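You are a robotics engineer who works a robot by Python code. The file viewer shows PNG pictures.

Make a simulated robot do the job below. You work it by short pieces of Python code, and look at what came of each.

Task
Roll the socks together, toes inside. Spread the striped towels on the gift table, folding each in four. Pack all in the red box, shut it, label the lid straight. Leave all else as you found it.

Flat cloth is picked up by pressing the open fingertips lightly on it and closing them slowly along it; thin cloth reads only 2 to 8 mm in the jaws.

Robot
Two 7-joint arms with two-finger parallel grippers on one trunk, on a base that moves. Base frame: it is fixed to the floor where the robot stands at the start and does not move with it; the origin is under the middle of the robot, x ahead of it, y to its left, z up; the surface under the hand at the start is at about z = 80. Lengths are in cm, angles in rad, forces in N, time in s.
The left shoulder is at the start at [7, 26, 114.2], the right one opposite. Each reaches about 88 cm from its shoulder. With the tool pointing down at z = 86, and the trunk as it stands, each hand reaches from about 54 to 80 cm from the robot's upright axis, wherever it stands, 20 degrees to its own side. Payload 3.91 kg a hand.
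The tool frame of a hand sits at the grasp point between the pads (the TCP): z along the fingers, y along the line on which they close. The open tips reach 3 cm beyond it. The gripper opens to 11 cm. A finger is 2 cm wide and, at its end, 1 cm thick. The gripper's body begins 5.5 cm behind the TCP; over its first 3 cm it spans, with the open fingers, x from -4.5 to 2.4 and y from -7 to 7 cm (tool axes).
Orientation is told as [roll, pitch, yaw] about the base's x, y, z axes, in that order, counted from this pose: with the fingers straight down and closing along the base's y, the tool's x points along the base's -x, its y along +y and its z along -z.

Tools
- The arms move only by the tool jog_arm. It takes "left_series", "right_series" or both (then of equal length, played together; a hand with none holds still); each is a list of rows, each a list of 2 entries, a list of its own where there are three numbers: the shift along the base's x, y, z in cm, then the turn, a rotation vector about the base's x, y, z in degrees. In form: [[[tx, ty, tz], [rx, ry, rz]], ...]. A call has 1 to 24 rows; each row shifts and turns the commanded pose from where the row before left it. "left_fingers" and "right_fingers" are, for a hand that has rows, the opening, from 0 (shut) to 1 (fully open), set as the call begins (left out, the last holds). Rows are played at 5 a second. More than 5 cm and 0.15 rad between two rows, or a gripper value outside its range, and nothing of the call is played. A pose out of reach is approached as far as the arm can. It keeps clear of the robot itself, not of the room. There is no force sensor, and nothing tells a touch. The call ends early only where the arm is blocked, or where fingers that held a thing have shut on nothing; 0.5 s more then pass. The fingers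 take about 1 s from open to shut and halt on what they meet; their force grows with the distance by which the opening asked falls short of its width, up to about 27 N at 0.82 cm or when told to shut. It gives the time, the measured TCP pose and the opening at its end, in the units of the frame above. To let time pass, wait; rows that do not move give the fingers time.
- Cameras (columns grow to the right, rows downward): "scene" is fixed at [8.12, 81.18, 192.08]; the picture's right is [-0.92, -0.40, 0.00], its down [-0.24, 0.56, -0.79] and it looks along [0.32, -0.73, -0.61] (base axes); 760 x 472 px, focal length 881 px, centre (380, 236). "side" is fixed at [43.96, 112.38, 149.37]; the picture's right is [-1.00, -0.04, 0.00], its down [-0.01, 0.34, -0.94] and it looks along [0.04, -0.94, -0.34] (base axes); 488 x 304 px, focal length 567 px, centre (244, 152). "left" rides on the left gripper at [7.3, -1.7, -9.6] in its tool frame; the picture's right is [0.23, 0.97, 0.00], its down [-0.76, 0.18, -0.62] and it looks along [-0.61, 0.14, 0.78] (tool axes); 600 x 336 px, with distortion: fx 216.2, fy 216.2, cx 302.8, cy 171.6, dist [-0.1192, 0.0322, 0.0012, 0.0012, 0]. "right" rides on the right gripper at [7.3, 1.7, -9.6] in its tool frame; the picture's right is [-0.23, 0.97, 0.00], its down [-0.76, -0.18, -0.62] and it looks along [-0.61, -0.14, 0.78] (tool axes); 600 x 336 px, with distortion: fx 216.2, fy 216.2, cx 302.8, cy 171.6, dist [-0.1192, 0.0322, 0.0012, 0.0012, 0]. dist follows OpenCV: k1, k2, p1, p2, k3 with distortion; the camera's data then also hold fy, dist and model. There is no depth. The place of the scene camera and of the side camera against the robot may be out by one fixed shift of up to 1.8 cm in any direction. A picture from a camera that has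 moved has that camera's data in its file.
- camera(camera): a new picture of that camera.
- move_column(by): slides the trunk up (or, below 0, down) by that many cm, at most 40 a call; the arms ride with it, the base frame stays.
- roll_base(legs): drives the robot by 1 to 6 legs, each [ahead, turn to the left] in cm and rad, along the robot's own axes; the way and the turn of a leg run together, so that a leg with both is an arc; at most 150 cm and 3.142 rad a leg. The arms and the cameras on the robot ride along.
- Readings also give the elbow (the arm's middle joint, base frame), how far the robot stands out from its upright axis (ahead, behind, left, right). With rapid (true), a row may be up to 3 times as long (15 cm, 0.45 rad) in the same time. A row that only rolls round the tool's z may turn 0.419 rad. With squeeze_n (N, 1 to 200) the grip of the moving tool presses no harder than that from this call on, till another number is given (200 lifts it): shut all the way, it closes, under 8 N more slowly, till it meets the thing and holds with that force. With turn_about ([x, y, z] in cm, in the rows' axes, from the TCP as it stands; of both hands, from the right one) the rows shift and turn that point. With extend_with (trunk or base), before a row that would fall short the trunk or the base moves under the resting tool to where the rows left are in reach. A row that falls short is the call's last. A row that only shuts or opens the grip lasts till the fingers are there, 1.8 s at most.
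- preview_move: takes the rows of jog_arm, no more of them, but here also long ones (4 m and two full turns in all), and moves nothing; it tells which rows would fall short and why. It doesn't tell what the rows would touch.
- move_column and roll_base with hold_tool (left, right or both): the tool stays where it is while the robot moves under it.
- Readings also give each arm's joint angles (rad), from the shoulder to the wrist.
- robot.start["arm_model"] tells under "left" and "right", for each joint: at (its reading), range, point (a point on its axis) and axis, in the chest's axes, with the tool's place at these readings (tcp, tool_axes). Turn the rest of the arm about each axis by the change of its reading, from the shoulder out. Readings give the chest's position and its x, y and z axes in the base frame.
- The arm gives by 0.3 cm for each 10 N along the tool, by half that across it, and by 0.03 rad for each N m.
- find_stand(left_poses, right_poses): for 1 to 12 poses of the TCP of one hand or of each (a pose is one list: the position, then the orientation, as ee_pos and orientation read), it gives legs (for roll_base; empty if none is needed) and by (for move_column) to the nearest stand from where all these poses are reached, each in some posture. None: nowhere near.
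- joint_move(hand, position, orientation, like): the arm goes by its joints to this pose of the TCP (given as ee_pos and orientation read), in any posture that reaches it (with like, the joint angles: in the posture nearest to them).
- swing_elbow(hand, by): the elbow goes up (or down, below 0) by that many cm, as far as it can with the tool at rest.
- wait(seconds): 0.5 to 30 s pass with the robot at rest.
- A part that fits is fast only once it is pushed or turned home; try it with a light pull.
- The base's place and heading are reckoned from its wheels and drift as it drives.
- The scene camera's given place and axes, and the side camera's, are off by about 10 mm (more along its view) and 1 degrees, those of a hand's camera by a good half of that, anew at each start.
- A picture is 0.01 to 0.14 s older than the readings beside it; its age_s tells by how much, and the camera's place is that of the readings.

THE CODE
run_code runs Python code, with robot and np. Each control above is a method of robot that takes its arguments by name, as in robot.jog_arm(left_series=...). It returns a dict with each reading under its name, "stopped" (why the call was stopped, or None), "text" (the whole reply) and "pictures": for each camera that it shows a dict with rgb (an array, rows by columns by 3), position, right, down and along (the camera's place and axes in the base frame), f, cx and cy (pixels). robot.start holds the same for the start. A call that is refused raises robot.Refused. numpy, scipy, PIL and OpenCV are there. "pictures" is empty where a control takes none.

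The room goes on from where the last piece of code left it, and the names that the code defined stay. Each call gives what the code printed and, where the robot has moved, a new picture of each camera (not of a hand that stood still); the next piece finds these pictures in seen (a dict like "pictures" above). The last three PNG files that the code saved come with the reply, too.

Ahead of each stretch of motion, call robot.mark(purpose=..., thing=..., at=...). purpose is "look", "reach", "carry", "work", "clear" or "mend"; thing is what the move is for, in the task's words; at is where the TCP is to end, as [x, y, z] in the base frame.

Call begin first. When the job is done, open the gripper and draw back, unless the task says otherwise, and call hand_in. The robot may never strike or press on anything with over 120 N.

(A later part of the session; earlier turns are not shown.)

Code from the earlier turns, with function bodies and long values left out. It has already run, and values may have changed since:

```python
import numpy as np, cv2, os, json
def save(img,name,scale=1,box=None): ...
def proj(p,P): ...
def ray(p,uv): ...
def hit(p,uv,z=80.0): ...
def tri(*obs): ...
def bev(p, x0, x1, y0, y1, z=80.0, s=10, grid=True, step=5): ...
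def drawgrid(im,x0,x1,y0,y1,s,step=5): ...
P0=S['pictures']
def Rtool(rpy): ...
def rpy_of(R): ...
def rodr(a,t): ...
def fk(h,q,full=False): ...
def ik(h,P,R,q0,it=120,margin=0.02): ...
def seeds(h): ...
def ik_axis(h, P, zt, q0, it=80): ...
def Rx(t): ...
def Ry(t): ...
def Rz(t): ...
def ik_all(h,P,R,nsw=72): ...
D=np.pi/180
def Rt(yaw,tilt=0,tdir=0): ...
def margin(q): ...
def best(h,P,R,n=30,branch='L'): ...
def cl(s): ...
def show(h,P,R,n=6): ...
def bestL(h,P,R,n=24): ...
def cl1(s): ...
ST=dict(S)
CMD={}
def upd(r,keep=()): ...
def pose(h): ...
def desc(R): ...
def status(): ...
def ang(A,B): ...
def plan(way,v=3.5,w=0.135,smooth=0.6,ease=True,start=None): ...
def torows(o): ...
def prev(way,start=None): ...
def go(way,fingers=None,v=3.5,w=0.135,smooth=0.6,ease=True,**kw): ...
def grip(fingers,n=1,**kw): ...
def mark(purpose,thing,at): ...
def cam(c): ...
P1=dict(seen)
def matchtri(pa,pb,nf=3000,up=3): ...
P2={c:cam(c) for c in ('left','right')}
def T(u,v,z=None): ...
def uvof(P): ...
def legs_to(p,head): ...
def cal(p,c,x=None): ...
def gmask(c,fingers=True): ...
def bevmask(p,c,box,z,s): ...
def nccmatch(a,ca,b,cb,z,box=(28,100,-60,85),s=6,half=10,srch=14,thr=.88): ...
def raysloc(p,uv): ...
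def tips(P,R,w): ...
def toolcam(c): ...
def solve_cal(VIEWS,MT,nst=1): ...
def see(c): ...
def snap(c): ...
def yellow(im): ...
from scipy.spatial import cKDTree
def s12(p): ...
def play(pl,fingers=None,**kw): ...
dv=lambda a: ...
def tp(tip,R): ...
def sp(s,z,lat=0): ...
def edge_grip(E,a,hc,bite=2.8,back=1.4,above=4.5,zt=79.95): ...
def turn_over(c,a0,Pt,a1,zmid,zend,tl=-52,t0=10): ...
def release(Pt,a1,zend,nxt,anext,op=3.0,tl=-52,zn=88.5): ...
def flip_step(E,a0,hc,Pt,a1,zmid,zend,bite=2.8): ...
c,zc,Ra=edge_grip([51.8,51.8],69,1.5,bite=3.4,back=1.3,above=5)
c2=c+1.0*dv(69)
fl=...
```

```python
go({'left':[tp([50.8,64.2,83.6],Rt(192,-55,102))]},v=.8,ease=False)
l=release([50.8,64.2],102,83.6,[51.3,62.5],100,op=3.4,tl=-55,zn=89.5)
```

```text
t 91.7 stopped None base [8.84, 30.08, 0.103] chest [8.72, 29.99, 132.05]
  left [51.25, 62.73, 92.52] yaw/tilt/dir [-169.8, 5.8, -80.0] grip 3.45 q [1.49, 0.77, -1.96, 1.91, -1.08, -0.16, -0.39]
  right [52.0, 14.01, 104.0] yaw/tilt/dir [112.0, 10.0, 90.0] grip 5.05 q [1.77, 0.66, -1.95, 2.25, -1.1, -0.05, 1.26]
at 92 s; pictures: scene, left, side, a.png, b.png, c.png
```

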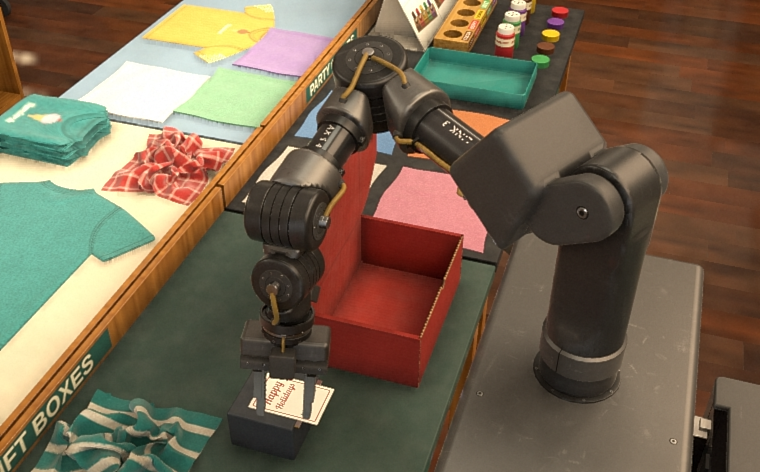

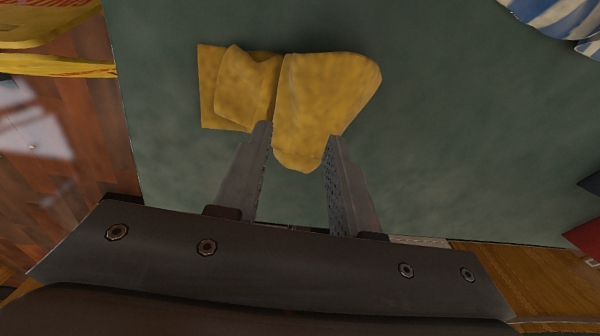

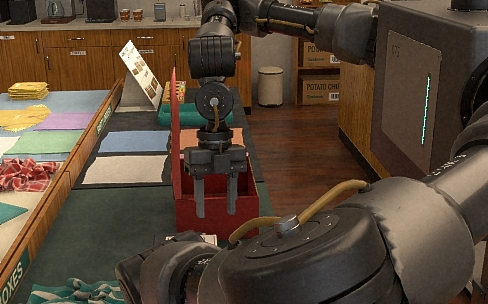

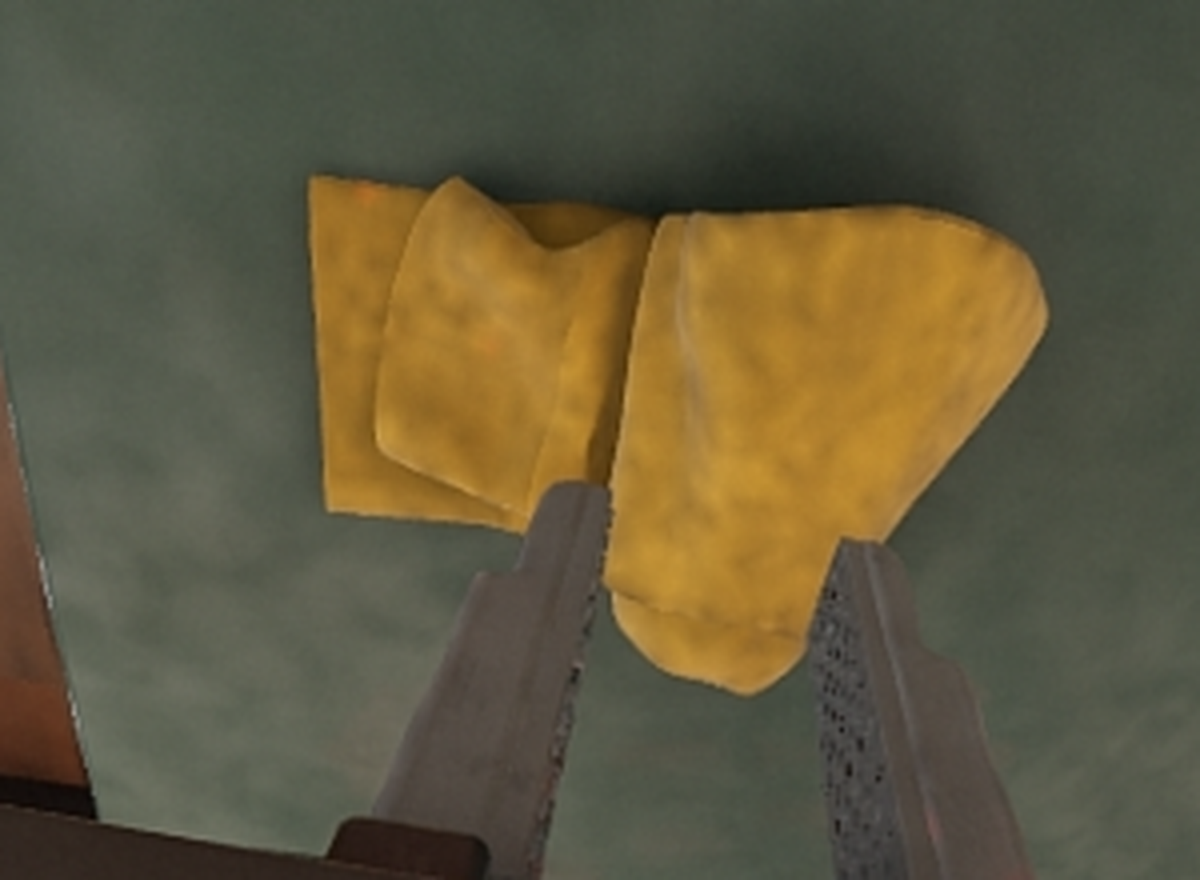

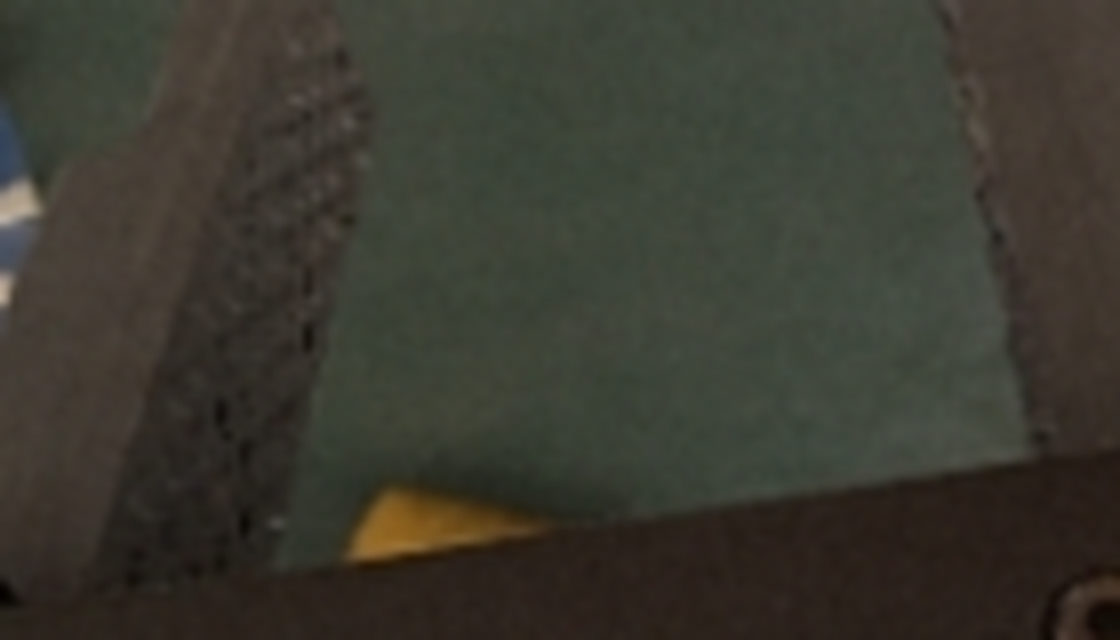

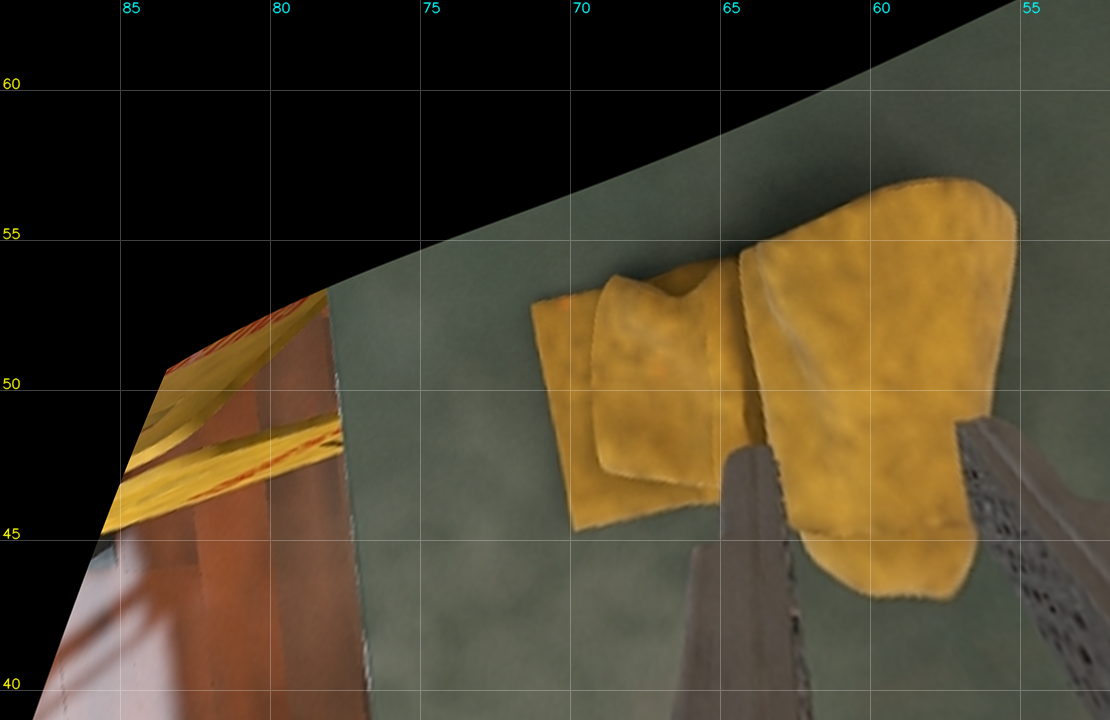

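```python
mark('work','socks',[49.5,70,85])
c,zc,Ra=edge_grip([50.2,56.4],90,2.0,bite=4.2,back=1.4,above=6)
c2=c+1.2*dv(90)
go({'left':[tp([*c2,zc+.2],Ra)]},fingers={'left':0},v=.3,ease=False,squeeze_n=11)
print('grip',ST['left_grip_width'],(pose('left')[0]-CMD['left'][0]).round(2),c2,zc)
save(cam('left')['rgb'],'a.png',4,(150,10,450,230))
```

```text
press [-0.04 -0.11  0.32]
grip 3.25 [-0.07 -0.03  0.07] [50.2 59. ] 80.97811720826641
at 96 s; pictures: scene, left, side, a.png
```

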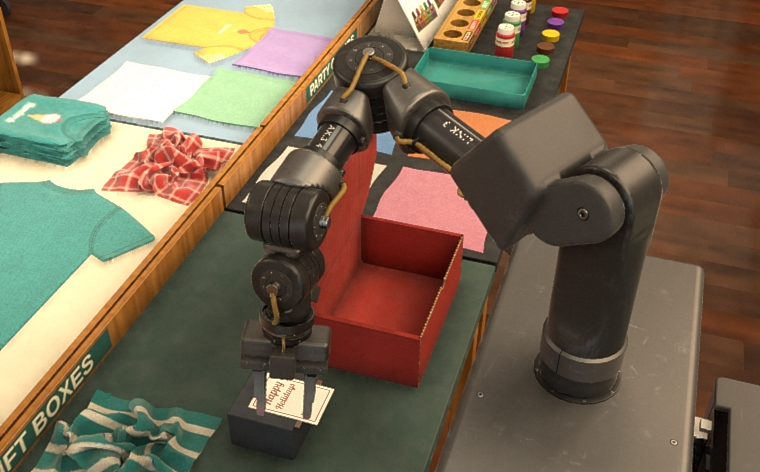

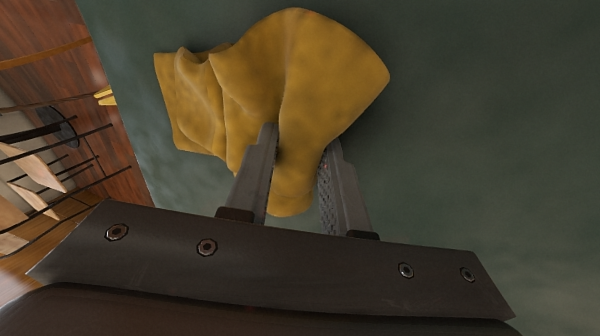

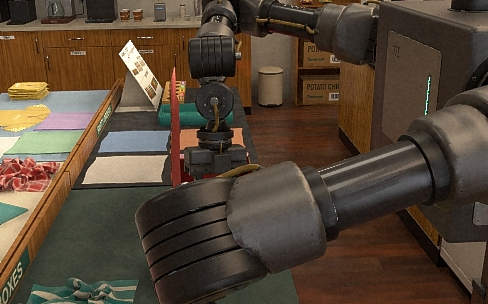

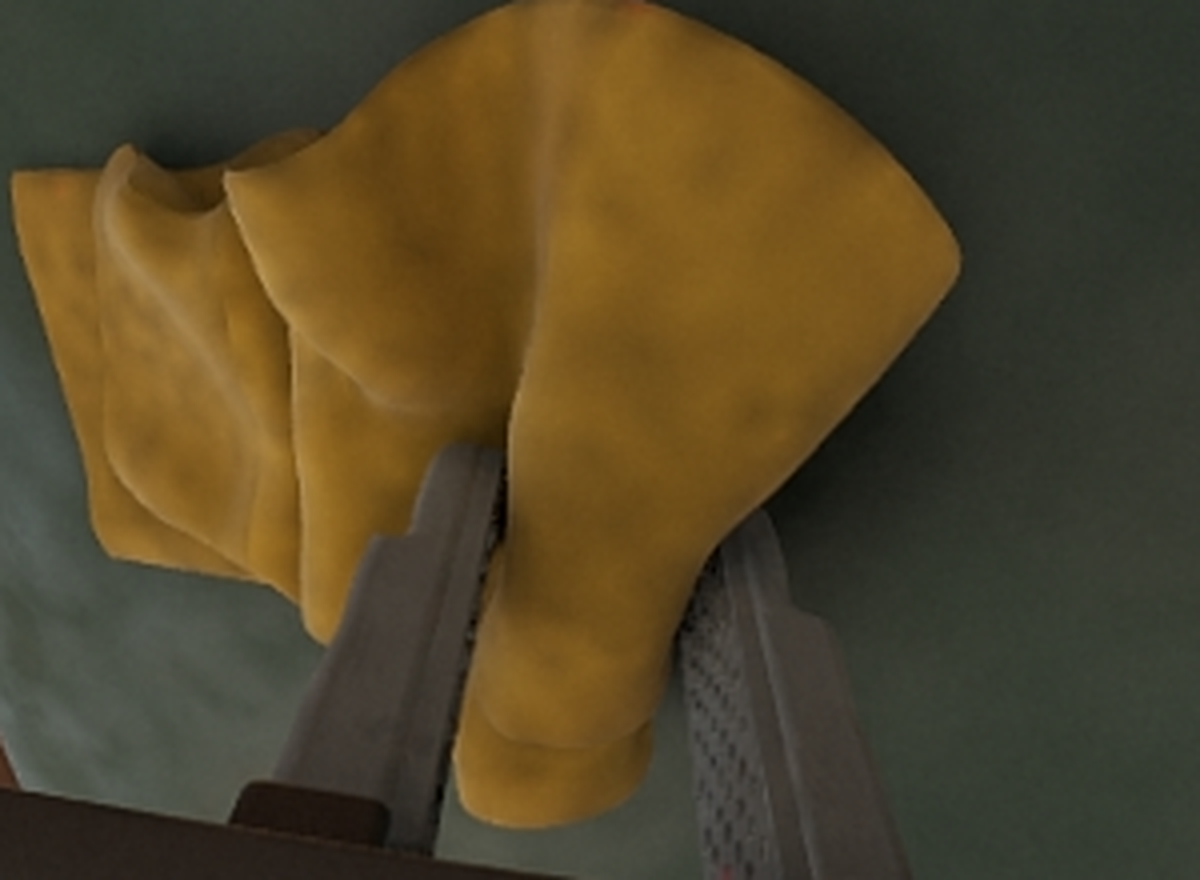

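```python
fl=[tp([50.2,59.4,84.2],Rt(181,-2,91)),tp([50.1,61.8,86.5],Rt(185,-30,95)),tp([49.7,65.3,86.2],Rt(188,-50,98)),tp([49.4,67.8,84.2],Rt(190,-60,100))]
if 'every row' in prev({'left':fl}):
    go({'left':fl},fingers={'left':0},v=2.0,squeeze_n=11);status()
    save(cam('left')['rgb'],'a.png',5,(150,0,420,230))
```

```text
preview: every row is in reach
t 99.8 stopped None base [8.84, 30.08, 0.103] chest [8.72, 30.0, 132.04]
  left [48.93, 70.33, 85.67] yaw/tilt/dir [-169.9, 59.9, -80.0] grip 1.48 q [1.02, 1.05, -1.93, 1.34, -0.18, 0.85, -0.97]
  right [52.0, 14.01, 104.01] yaw/tilt/dir [112.0, 10.0, 90.0] grip 5.05 q [1.77, 0.66, -1.95, 2.25, -1.1, -0.05, 1.26]
at 100 s; pictures: scene, left, side, a.png
```

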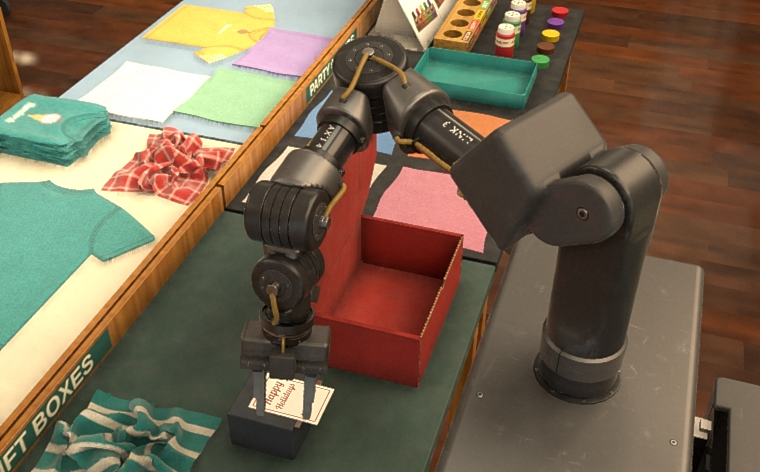

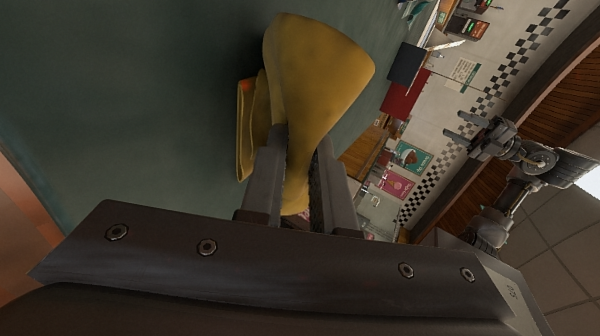

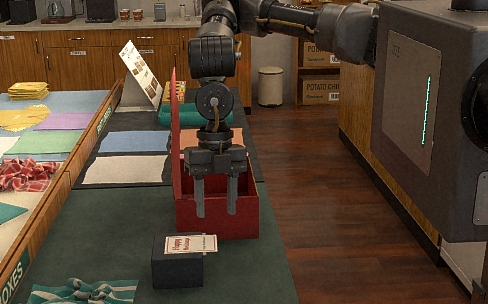

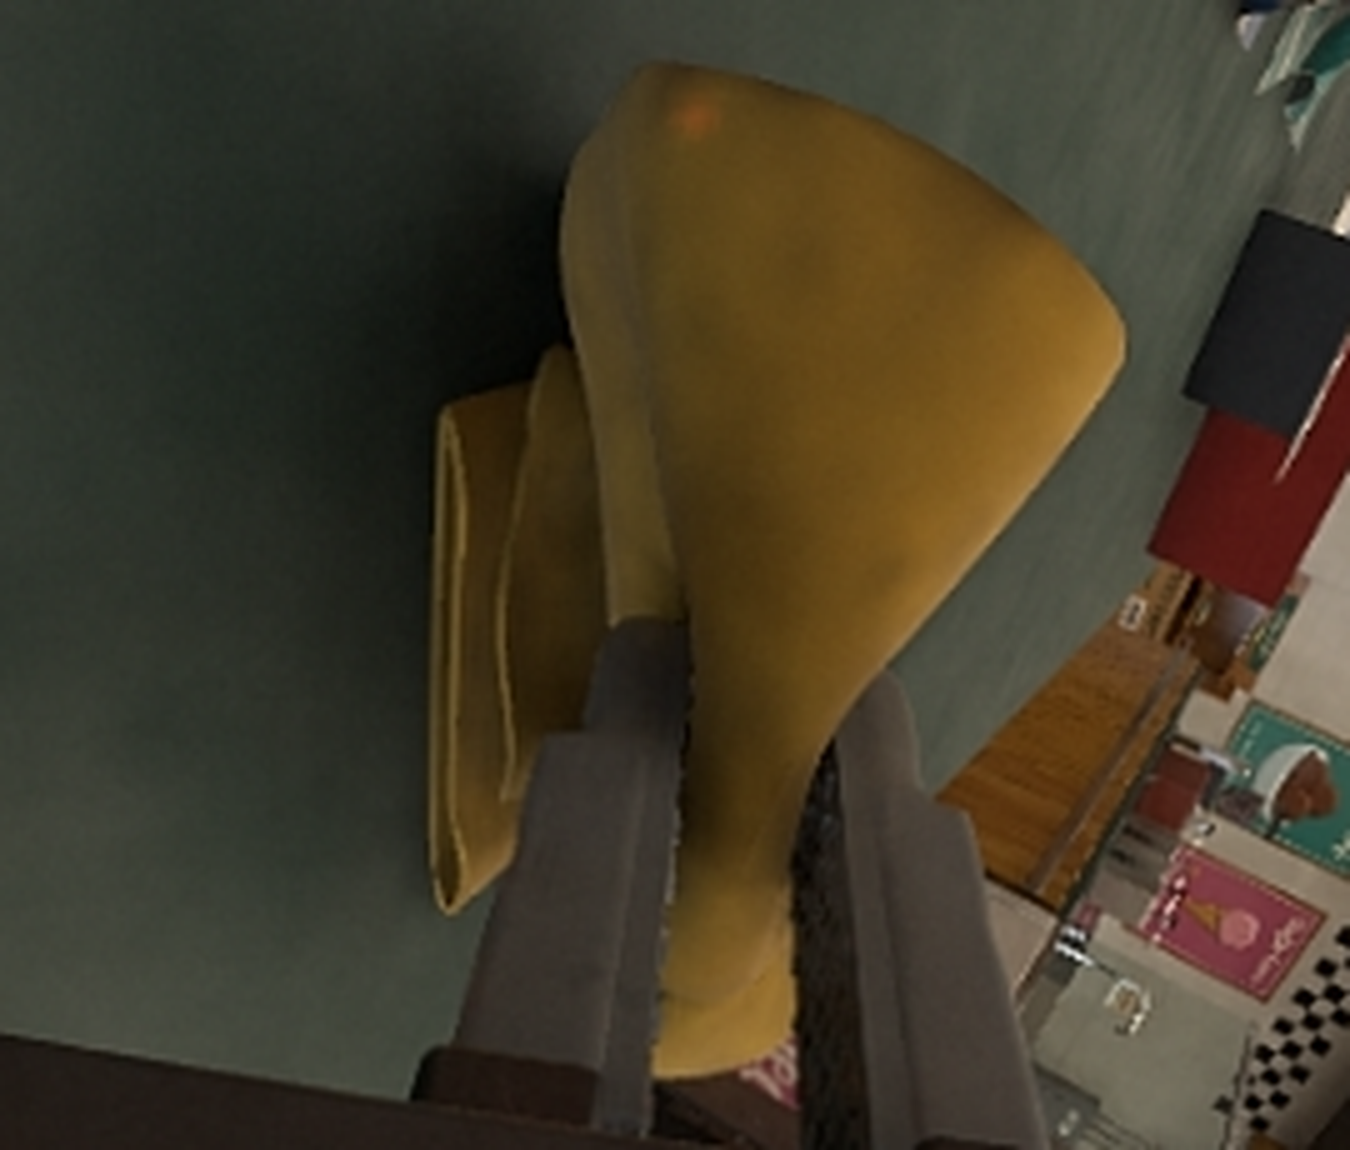

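```python
mark('clear','socks',[55,64,100])
Pt=np.array([49.4,67.8]);d=dv(100)
go({'left':[tp([*(Pt+.7*d),84.4],Rt(190,-60,100)),tp([*(Pt+4.5*d),86.6],Rt(190,-55,100)),tp([51,70,92],Rt(188,-25,100)),tp([57,62,98],Rt(186,0,0))]},fingers={'left':4},v=[.35,2,3,3.5]);status()
l=snap('left');save(l['rgb'],'a.png',5,(150,30,420,220));save(bev(l,38,66,50,82,z=82,s=30),'c.png')
```

```text
t 103.6 stopped None base [8.83, 30.08, 0.103] chest [8.71, 30.0, 132.23]
  left [57.0, 61.96, 100.98] yaw/tilt/dir [-173.9, 0.2, 6.0] grip 4.0 q [1.76, 0.6, -2.08, 1.82, -1.15, 0.06, -0.38]
  right [51.99, 14.02, 104.0] yaw/tilt/dir [112.0, 10.0, 90.0] grip 5.05 q [1.76, 0.66, -1.94, 2.25, -1.1, -0.05, 1.26]
at 104 s; pictures: scene, left, side, a.png, c.png
```

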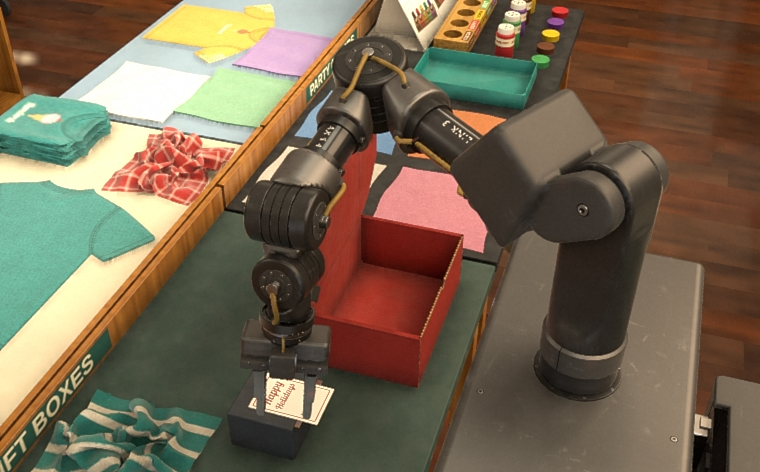

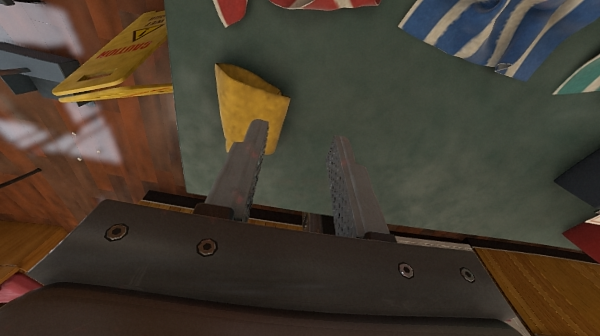

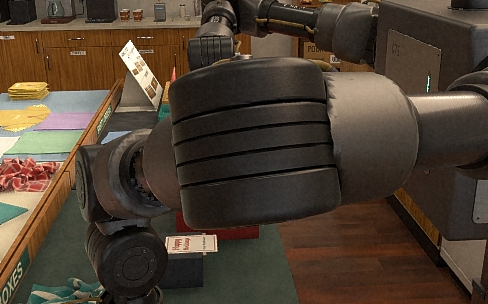

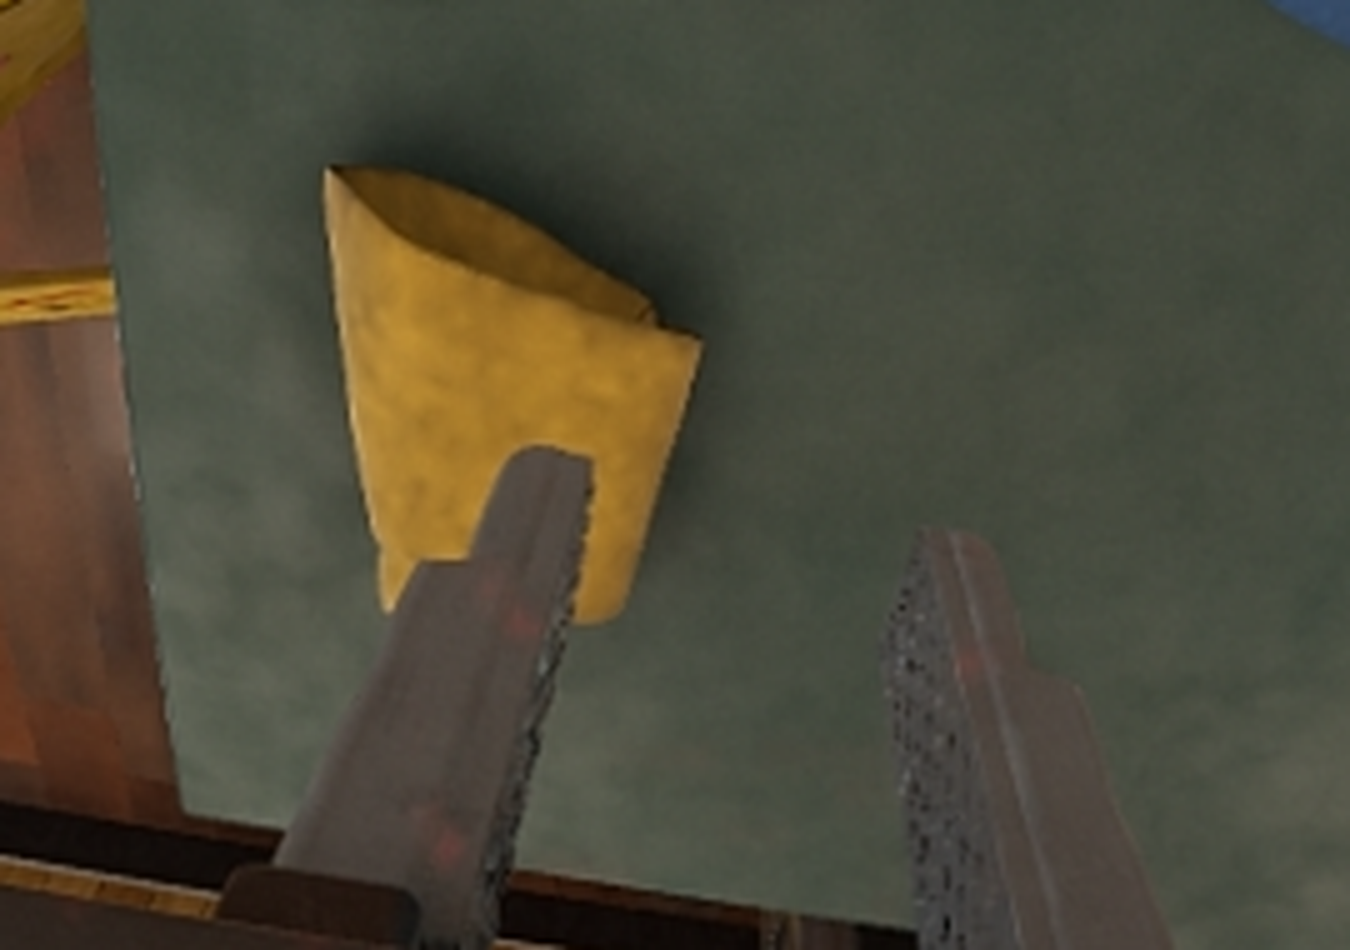

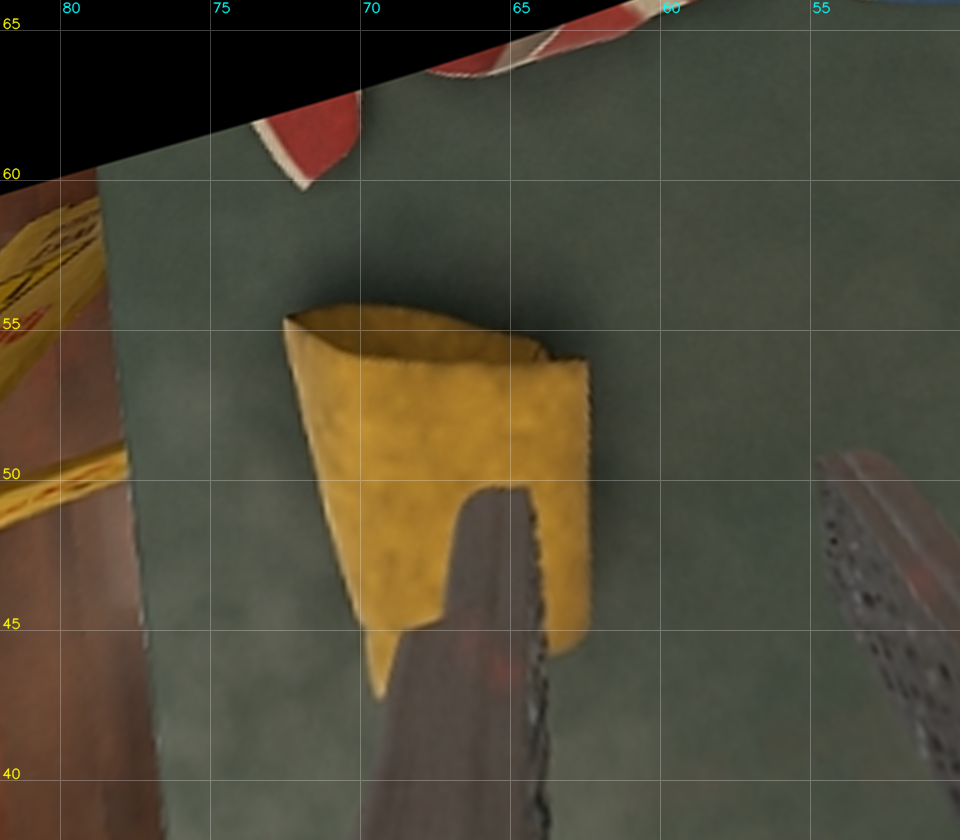

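```python
q=snap('right');save(bev(q,58,98,-2,82,z=80.3,s=18),'a.png')
save(bev(cal(P1['scene'],'scene'),62,98,-2,30,z=80.3,s=24),'b.png')
def rel(P,base,cz):
    d=Rz(-base[2])@np.array([P[0]-base[0],P[1]-base[1],P[2]-cz]);return d
def reach(h,P,R,base,cz): return round(float(bestL(h,rel(P,base,cz),Rz(-base[2])@R,30)[1]),2)
for fw,hd in ((0,6),(0,-6),(0,-12),(3,6),(3,-4),(3,-10)):
  for cz in (116,124):
    b=(8.84+fw,30.08+.1*fw,hd*D)
    print(fw,hd,cz,'pick',reach('right',[72.5,5.7,83],Rt(96),b,cz),reach('left',[68.5,23,83],Rt(290),b,cz),reach('left',[68.5,23,83],Rt(290,12,-70),b,cz),
      'near',reach('right',T(4,12,83),Rt(96),b,cz),reach('left',T(4,36,83),Rt(276),b,cz),'far',reach('right',T(31,12,83),Rt(96),b,cz),reach('left',T(31,36,83),Rt(276),b,cz),
      'hang',reach('right',T(28,12,116),Rt(96),b,cz),reach('left',T(28,36,116),Rt(276),b,cz))
```

```text
0 6 116 pick 0.36 -1.0 0.02 near -1.0 0.23 far 0.41 0.35 hang 0.27 0.32
0 6 124 pick 0.41 -1.0 -1.0 near 0.11 0.27 far 0.41 0.33 hang 0.31 0.38
0 -6 116 pick 0.32 0.19 0.4 near 0.11 0.07 far 0.41 0.41 hang 0.31 0.32
0 -6 124 pick 0.37 0.12 0.37 near 0.27 0.23 far 0.41 0.41 hang 0.35 0.4
0 -12 116 pick 0.25 0.36 0.51 near 0.2 -1.0 far 0.29 0.41 hang 0.25 0.31
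0 -12 124 pick -1.0 0.32 0.51 near 0.36 0.15 far 0.25 0.41 hang 0.32 0.35
3 6 116 pick 0.37 -1.0 0.1 near -1.0 0.16 far 0.41 0.38 hang 0.31 0.38
3 6 124 pick 0.41 -1.0 0.04 near 0.04 0.21 far 0.41 0.37 hang 0.32 0.41
3 -4 116 pick 0.38 0.18 0.37 near -1.0 0.04 far 0.41 0.41 hang 0.31 0.4
3 -4 124 pick 0.41 0.14 0.35 near 0.16 0.2 far 0.41 0.41 hang 0.39 0.41
3 -10 116 pick 0.35 0.32 0.5 near 0.08 -1.0 far 0.4 0.41 hang 0.33 0.36
3 -10 124 pick 0.4 0.31 0.49 near 0.24 0.13 far 0.38 0.41 hang 0.41 0.41
at 104 s; pictures: a.png, b.png
```

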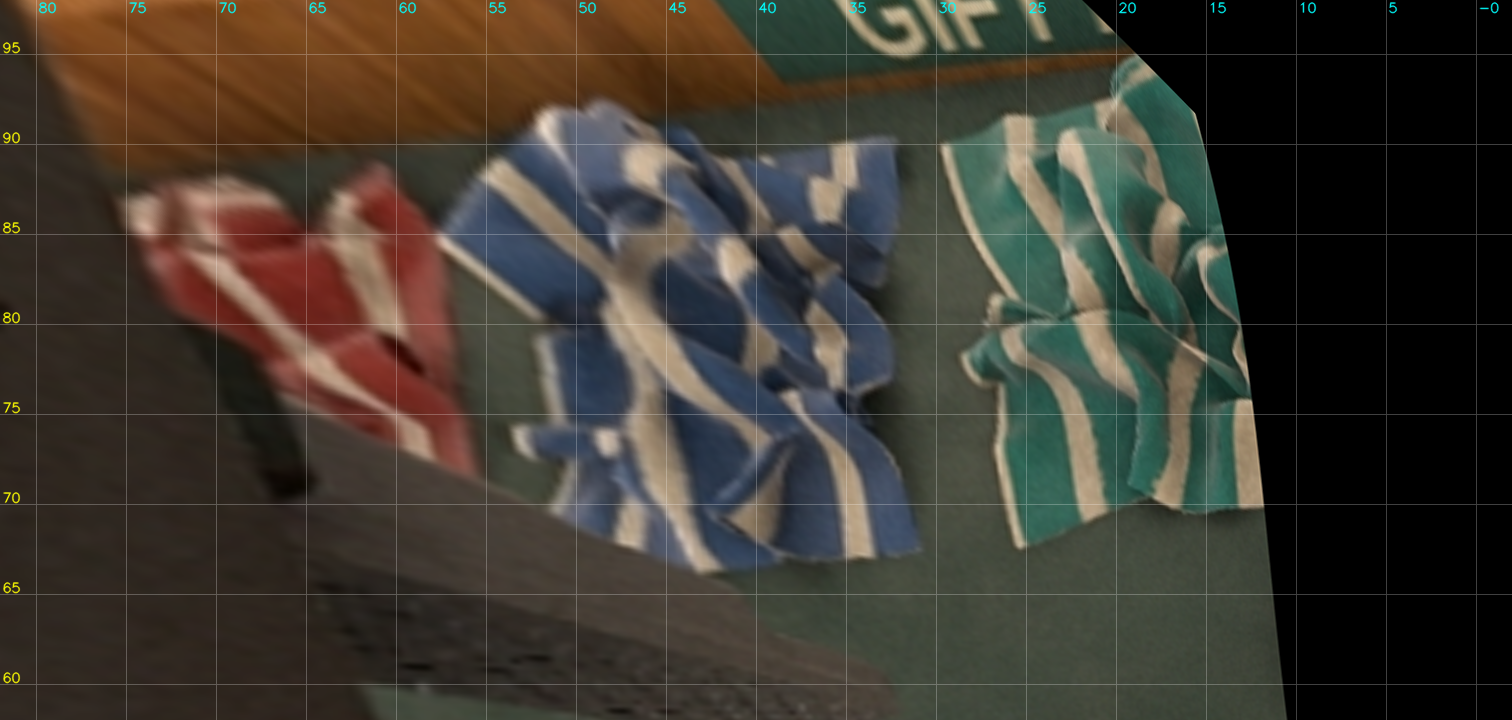

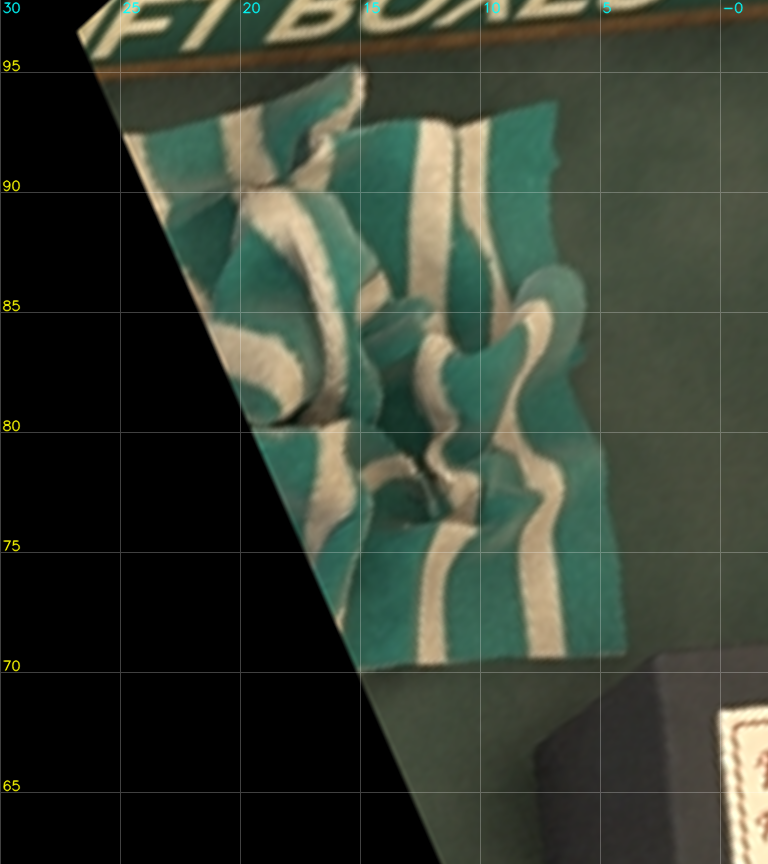

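```python
sc,sd_,l0,l1,r0,r1,l2,r2=[cal(p,c) for p,c in((P1['scene'],'scene'),(P1['side'],'side'),(P0['left'],'left'),(P1['left'],'left'),(P0['right'],'right'),(P1['right'],'right'),(P2['left'],'left'),(P2['right'],'right'))]
f=lambda u,v,k=2.5:(u/k-.3,v/k-.3)
BOXP={
'wing outer top':[(sc,(275.5,277.5)),(l1,f(742,510))],
'lid top left':[(sc,(302,211.2)),(l1,f(568,543)),(r1,f(1380,485))],
'hinge left':[(sc,(304,312.5)),(l1,f(644,367)),(r1,f(1197,325)),(r2,f(287,265))],
'hinge right':[(l1,f(308,336)),(r1,f(875,405))],
'rim front left':[(sc,(420,336.5)),(l1,f(642,108)),(r1,f(1242,67)),(r2,f(616,348)),(l2,f(1030,244))],
'rim front right':[(sc,(463,236)),(l1,f(197,66)),(r1,f(817,196)),(l2,f(1416,267))],
'base front left':[(sc,(418,387.5)),(l1,f(667,92)),(l2,f(974,199))],
'wing low':[(sc,(277,304)),(l1,f(742,440))]}
for k,o in BOXP.items(): X,e=tri(*o);print(k,X,e,'uv',uvof(X).round(1))
save(sc['rgb'],'a.png',4,(250,80,490,400))
save(sd_['rgb'],'b.png',6,(140,55,290,300))
```

```text
wing outer top [ 63.55  -4.59 106.62] [0.2 0.2] uv [ 25.7  -7.3 106.6]
lid top left [ 64.36 -15.15 111.13] [0.29 0.38 0.18] uv [ 25.4 -17.9 111.1]
hinge left [ 64.53 -13.81  91.05] [0.18 0.3  0.14 0.14] uv [ 25.8 -16.6  91. ]
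hinge right [ 66.77 -43.3   91.67] [0.06 0.06] uv [ 24.9 -46.1  91.7]
rim front left [ 44.18 -15.89  91.38] [0.18 0.18 0.08 0.15 0.13] uv [  5.3 -16.5  91.4]
rim front right [ 47.   -45.32  91.05] [0.32 0.12 0.09 0.2 ] uv [  5.  -46.1  91. ]
base front left [ 44.13 -15.76  79.83] [0.08 0.1  0.16] uv [  5.3 -16.4  79.8]
wing low [ 63.56  -4.91 100.39] [0.39 0.39] uv [ 25.7  -7.6 100.4]
at 104 s; pictures: a.png, b.png
```

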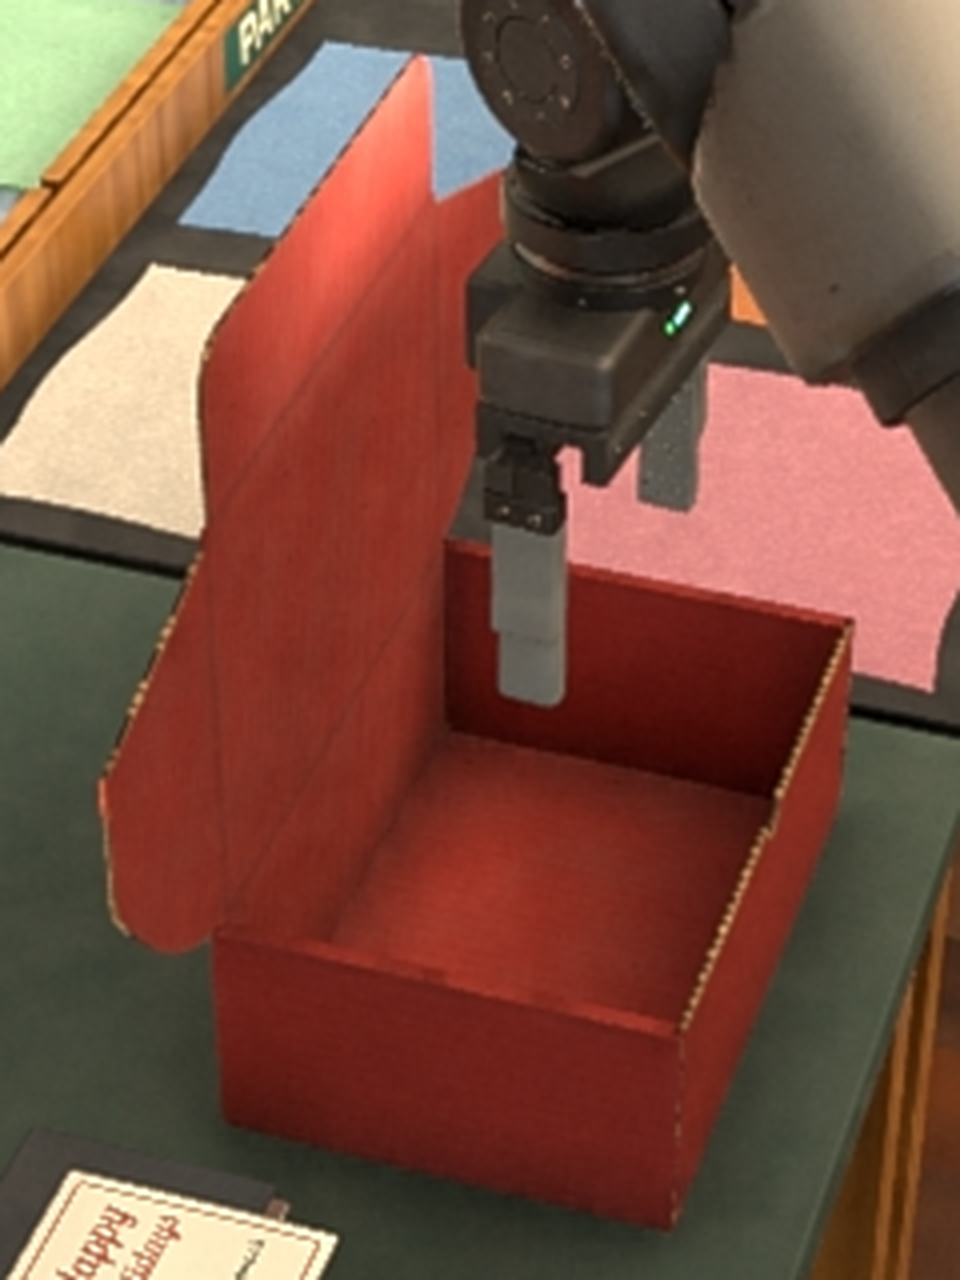

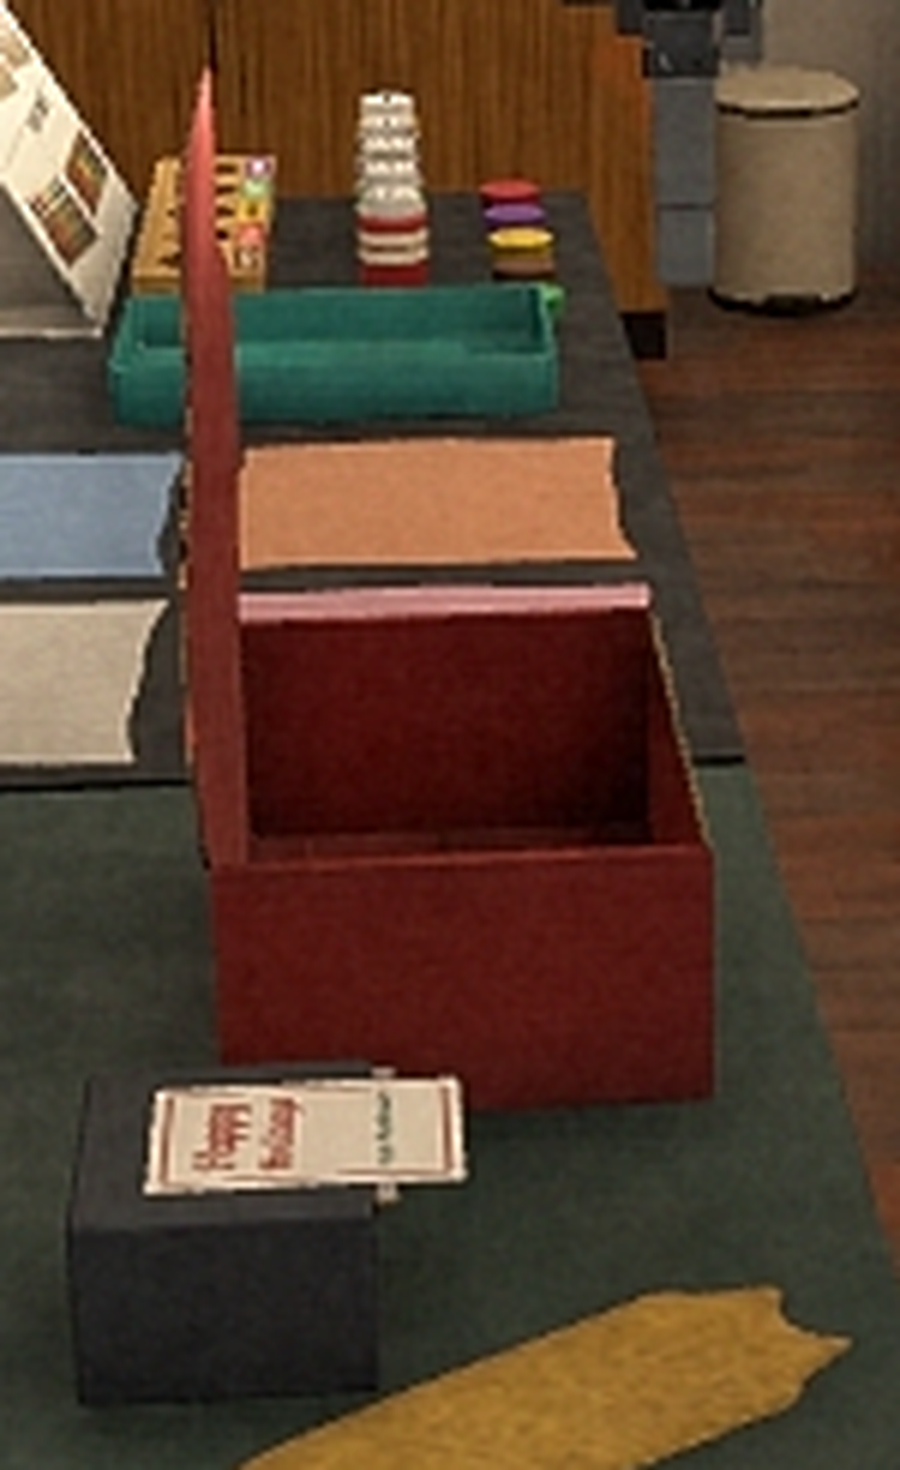

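```python
def lidpts():
    o=[]
    for v in np.arange(-56,-6.9,1.):
        for z in np.arange(91,122,1.):
            dvv=max(0,v+17.9,-44.8-v)
            if dvv>10.5 or (dvv>0 and z>111-dvv*.42): continue
            o.append(T(25.5,v,z))
    return np.array(o)+[.5,-.2,0]
LID=lidpts()
def armpts(h,q,base,cz):
    p,R,pts,axs=fk(h,q,True);W=lambda a:Rz(base[2])@a+[base[0],base[1],cz]
    return [W(a) for a in (pts[1],pts[3],pts[4],pts[5],p-9*R[:,2])]
def clear(h,q,base,cz,obs=None):
    obs=LID if obs is None else obs;a=armpts(h,q,base,cz)
    S_=np.vstack([np.linspace(a[i],a[i+1],12) for i in range(4)]);return cKDTree(obs).query(S_)[0].min()
for hd in (-6,):
  for cz in (124,130):
    for tl in (0,10,18):
        b=(8.84,30.08,hd*D);R=Rt(95,tl,-85);P=tp([71.3,5.9,80],R)[0]
        so=[q for q in ik_all('right',rel(P,b,cz),Rz(-b[2])@R,40) if q[2]<-.8 and q[1]<1.57 and q[5]>-1]
        print(hd,cz,tl,[(round(q[2],2),round(margin(q),2),round(clear('right',q,b,cz),1)) for q in so[::max(1,len(so)//6)]])
print(fk('right',np.array(ST['right_joint angles']),True)[2].round(1))
```

```text
-6 124 0 [(np.float64(-0.88), np.float64(0.01), np.float64(6.5)), (np.float64(-1.49), np.float64(0.08), np.float64(9.7)), (np.float64(-1.72), np.float64(0.16), np.float64(10.7)), (np.float64(-1.88), np.float64(0.23), np.float64(11.3)), (np.float64(-2.01), np.float64(0.31), np.float64(11.7)), (np.float64(-2.12), np.float64(0.38), np.float64(12.1)), (np.float64(-2.22), np.float64(0.35), np.float64(12.4)), (np.float64(-2.31), np.float64(0.26), np.float64(12.6)), (np.float64(-2.39), np.float64(0.18), np.float64(12.8)), (np.float64(-2.46), np.float64(0.1), np.float64(12.9)), (np.float64(-2.54), np.float64(0.03), np.float64(13.0))]
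-6 124 10 [(np.float64(-1.69), np.float64(0.08), np.float64(13.7)), (np.float64(-1.92), np.float64(0.16), np.float64(14.6)), (np.float64(-2.08), np.float64(0.23), np.float64(15.2)), (np.float64(-2.2), np.float64(0.31), np.float64(15.3)), (np.float64(-2.31), np.float64(0.26), np.float64(15.3)), (np.float64(-2.4), np.float64(0.16), np.float64(15.3)), (np.float64(-2.49), np.float64(0.08), np.float64(15.3)), (np.float64(-2.56), np.float64(0.0), np.float64(15.3))]
-6 124 18 [(np.float64(-1.89), np.float64(0.08), np.float64(16.7)), (np.float64(-2.12), np.float64(0.16), np.float64(16.7)), (np.float64(-2.27), np.float64(0.23), np.float64(16.7)), (np.float64(-2.39), np.float64(0.18), np.float64(16.7)), (np.float64(-2.49), np.float64(0.08), np.float64(16.7))]
-6 130 0 [(np.float64(-1.95), np.float64(0.31), np.float64(13.5)), (np.float64(-2.08), np.float64(0.38), np.float64(13.4)), (np.float64(-2.19), np.float64(0.37), np.float64(13.5)), (np.float64(-2.29), np.float64(0.27), np.float64(13.5)), (np.float64(-2.38), np.float64(0.19), np.float64(13.5)), (np.float64(-2.46), np.float64(0.11), np.float64(13.5)), (np.float64(-2.54), np.float64(0.03), np.float64(13.5))]
-6 130 10 [(np.float64(-0.84), np.float64(0.27), np.float64(10.0)), (np.float64(-2.2), np.float64(0.24), np.float64(15.3)), (np.float64(-2.31), np.float64(0.26), np.float64(15.3)), (np.float64(-2.41), np.float64(0.15), np.float64(15.3)), (np.float64(-2.5), np.float64(0.06), np.float64(15.3))]
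-6 130 18 []
[[  7.  -18.8   0. ]
 [  7.  -26.    0. ]
 [ 15.8 -33.    1.7]
 [ 38.2 -47.    5. ]
 [ 41.4 -24.8  -1.8]
 [ 41.2 -23.5  -9.5]
 [ 41.2 -22.5 -14.9]]
at 104 s; pictures: none, as the robot has not moved
```

```python
def boxpts(u0,u1,v0,v1,z0,z1,st=1.):
    g=np.stack(np.meshgrid(np.linspace(u0,u1,int((u1-u0)/st)+2),np.linspace(v0,v1,int((v1-v0)/st)+2),np.linspace(z0,z1,int((z1-z0)/st)+2)),-1).reshape(-1,3)
    return np.array([T(*p) for p in g])
for o in ([(l1,f(779,260)),(l0,f(793,378))],[(l1,f(870,269)),(l0,f(924,392))],[(l1,f(843,383)),(l0,f(872,524))],[(l1,f(763,375)),(l0,f(767,515))],[(l1,f(739,392)),(l0,f(733,532))],[(l1,f(862,400)),(l0,f(890,545))]):
    X,e=tri(*o);print(X,e,uvof(X).round(1))
DISP=boxpts(15.5,30,-6,4.5,86,87.3)+[.5,-.2,0]
BOXR=boxpts(5,25.5,-46.2,-16.4,91,91.4)+[.5,-.2,0]
OBS=np.vstack([LID,DISP,BOXR])
GP=np.array([[x,y,z] for x in(-4.5,-1,2.4) for y in np.linspace(-7,7,8) for z in(-5.5,-8.5)]+[[x,y,z] for x in(5,7.5,10.3) for y in(-4,0,4) for z in(-8,-12)])
def track(h,poses,base=None,cz=None,q0=None):
    base=ST['robot x, y, heading'] if base is None else base;cz=ST['chest position'][2] if cz is None else cz
    q=np.array(ST[h+'_joint angles'] if q0 is None else q0);o=[]
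    for P,R in poses:
        q,ok=ik(h,rel(P,base,cz),Rz(-base[2])@R,q,it=40);o.append((q,ok))
    return o,base,cz
def check(pl,obs=None):
    tr=cKDTree(OBS if obs is None else obs)
    for h in pl:
        g=min(tr.query(np.vstack([GP,[[0,0,3],[0,0,0]]])@R.T+P)[0].min() for P,R in pl[h]);o,b,cz=track(h,pl[h])
        print(h,'rows',len(pl[h])-1,'hand clearance %.1f'%g,'arm axis clearance %.1f'%min(clear(h,q,b,cz,tr.data) for q,ok in o),'ik ok',all(ok for q,ok in o))
for hd in (-6,-8):
  for cz in (126,129,132):
    b=(8.84,30.08,hd*D)
    print(hd,cz,'pick',reach('right',[71.3,5.9,83],Rt(95),b,cz),reach('left',[68.4,23.8,83],Rt(288),b,cz),reach('left',[68.4,23.8,83],Rt(288,8,-70),b,cz),
      'near',reach('right',T(4,12,83),Rt(96),b,cz),reach('left',T(4,36,83),Rt(276),b,cz))
```

```text
[53.73 -3.84 87.71] [0.1 0.1] [16.  -5.5 87.7]
[52.58  3.53 88.35] [0.01 0.01] [15.7  1.9 88.4]
[64.49  5.05 87.46] [0.08 0.08] [27.7  2.2 87.5]
[65.29 -2.57 87.37] [0.06 0.06] [27.7 -5.5 87.4]
[67.99 -4.43 86.99] [0.01 0.01] [30.2 -7.6 87. ]
[65.83  7.15 87.9 ] [0.32 0.32] [29.2  4.1 87.9]
-6 126 pick 0.41 0.13 0.31 near 0.32 0.28
-6 129 pick 0.41 0.13 0.29 near 0.36 0.31
-6 132 pick 0.28 0.02 0.23 near 0.39 0.31
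-8 126 pick 0.38 0.21 0.37 near 0.35 0.25
-8 129 pick 0.31 0.2 0.35 near 0.37 0.31
-8 132 pick 0.08 0.11 0.31 near 0.4 0.31
at 104 s; pictures: none, as the robot has not moved
```

```python
DISP=boxpts(15.5,30,-7.6,4.2,86.3,87.5)+[.5,-.2,0];OBS=np.vstack([LID,DISP,BOXR])
mark('reach','green striped towel',[71.3,5.9,83])
r=upd(robot.roll_base(legs=[[0,-12.5*D]]));status()
way={'right':[([60,13,101],Rt(100)),([71,11,95],Rt(95)),([71.3,6.5,90],Rt(95))],
     'left':[([64,42,100],Rt(215)),([68,29,96],Rt(262,5,-70)),([68.2,25,90],Rt(288,8,-70))]}
pl=plan(way,v=4,w=.145);check(pl);t=prev(way)
if 'every row' in t:
    play(pl,fingers={'left':3.6,'right':3.6});status()
    l,q=snap('left'),snap('right')
    save(np.vstack([bev(p,62,98,-4,36,z=80.2,s=20) for p in(l,q)]),'a.png')
```

```text
t 105.2 stopped None base [8.76, 29.68, -0.115] chest [8.71, 29.86, 132.23]
  left [62.73, 50.68, 100.99] yaw/tilt/dir [173.6, 0.2, 84.0] grip 4.0 q [1.76, 0.6, -2.08, 1.81, -1.15, 0.06, -0.38]
  right [47.52, 4.95, 103.98] yaw/tilt/dir [99.5, 10.1, 78.0] grip 5.05 q [1.76, 0.66, -1.94, 2.25, -1.1, -0.05, 1.26]
right rows 15 hand clearance 4.1 arm axis clearance 12.2 ik ok True
left rows 15 hand clearance 15.2 arm axis clearance 22.2 ik ok True
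preview: every row is in reach
t 108.7 stopped None base [8.76, 29.68, -0.115] chest [8.71, 29.99, 132.41]
  left [68.17, 25.08, 90.01] yaw/tilt/dir [-72.0, 8.0, -68.0] grip 3.6 q [1.34, -0.01, -1.76, 0.96, -1.14, -0.06, 1.4]
  right [71.31, 6.55, 89.99] yaw/tilt/dir [95.1, 0.2, 95.0] grip 3.57 q [1.46, 0.03, -2.21, 0.76, -1.02, 0.37, 0.66]
at 109 s; pictures: scene, right, left, side, a.png
```

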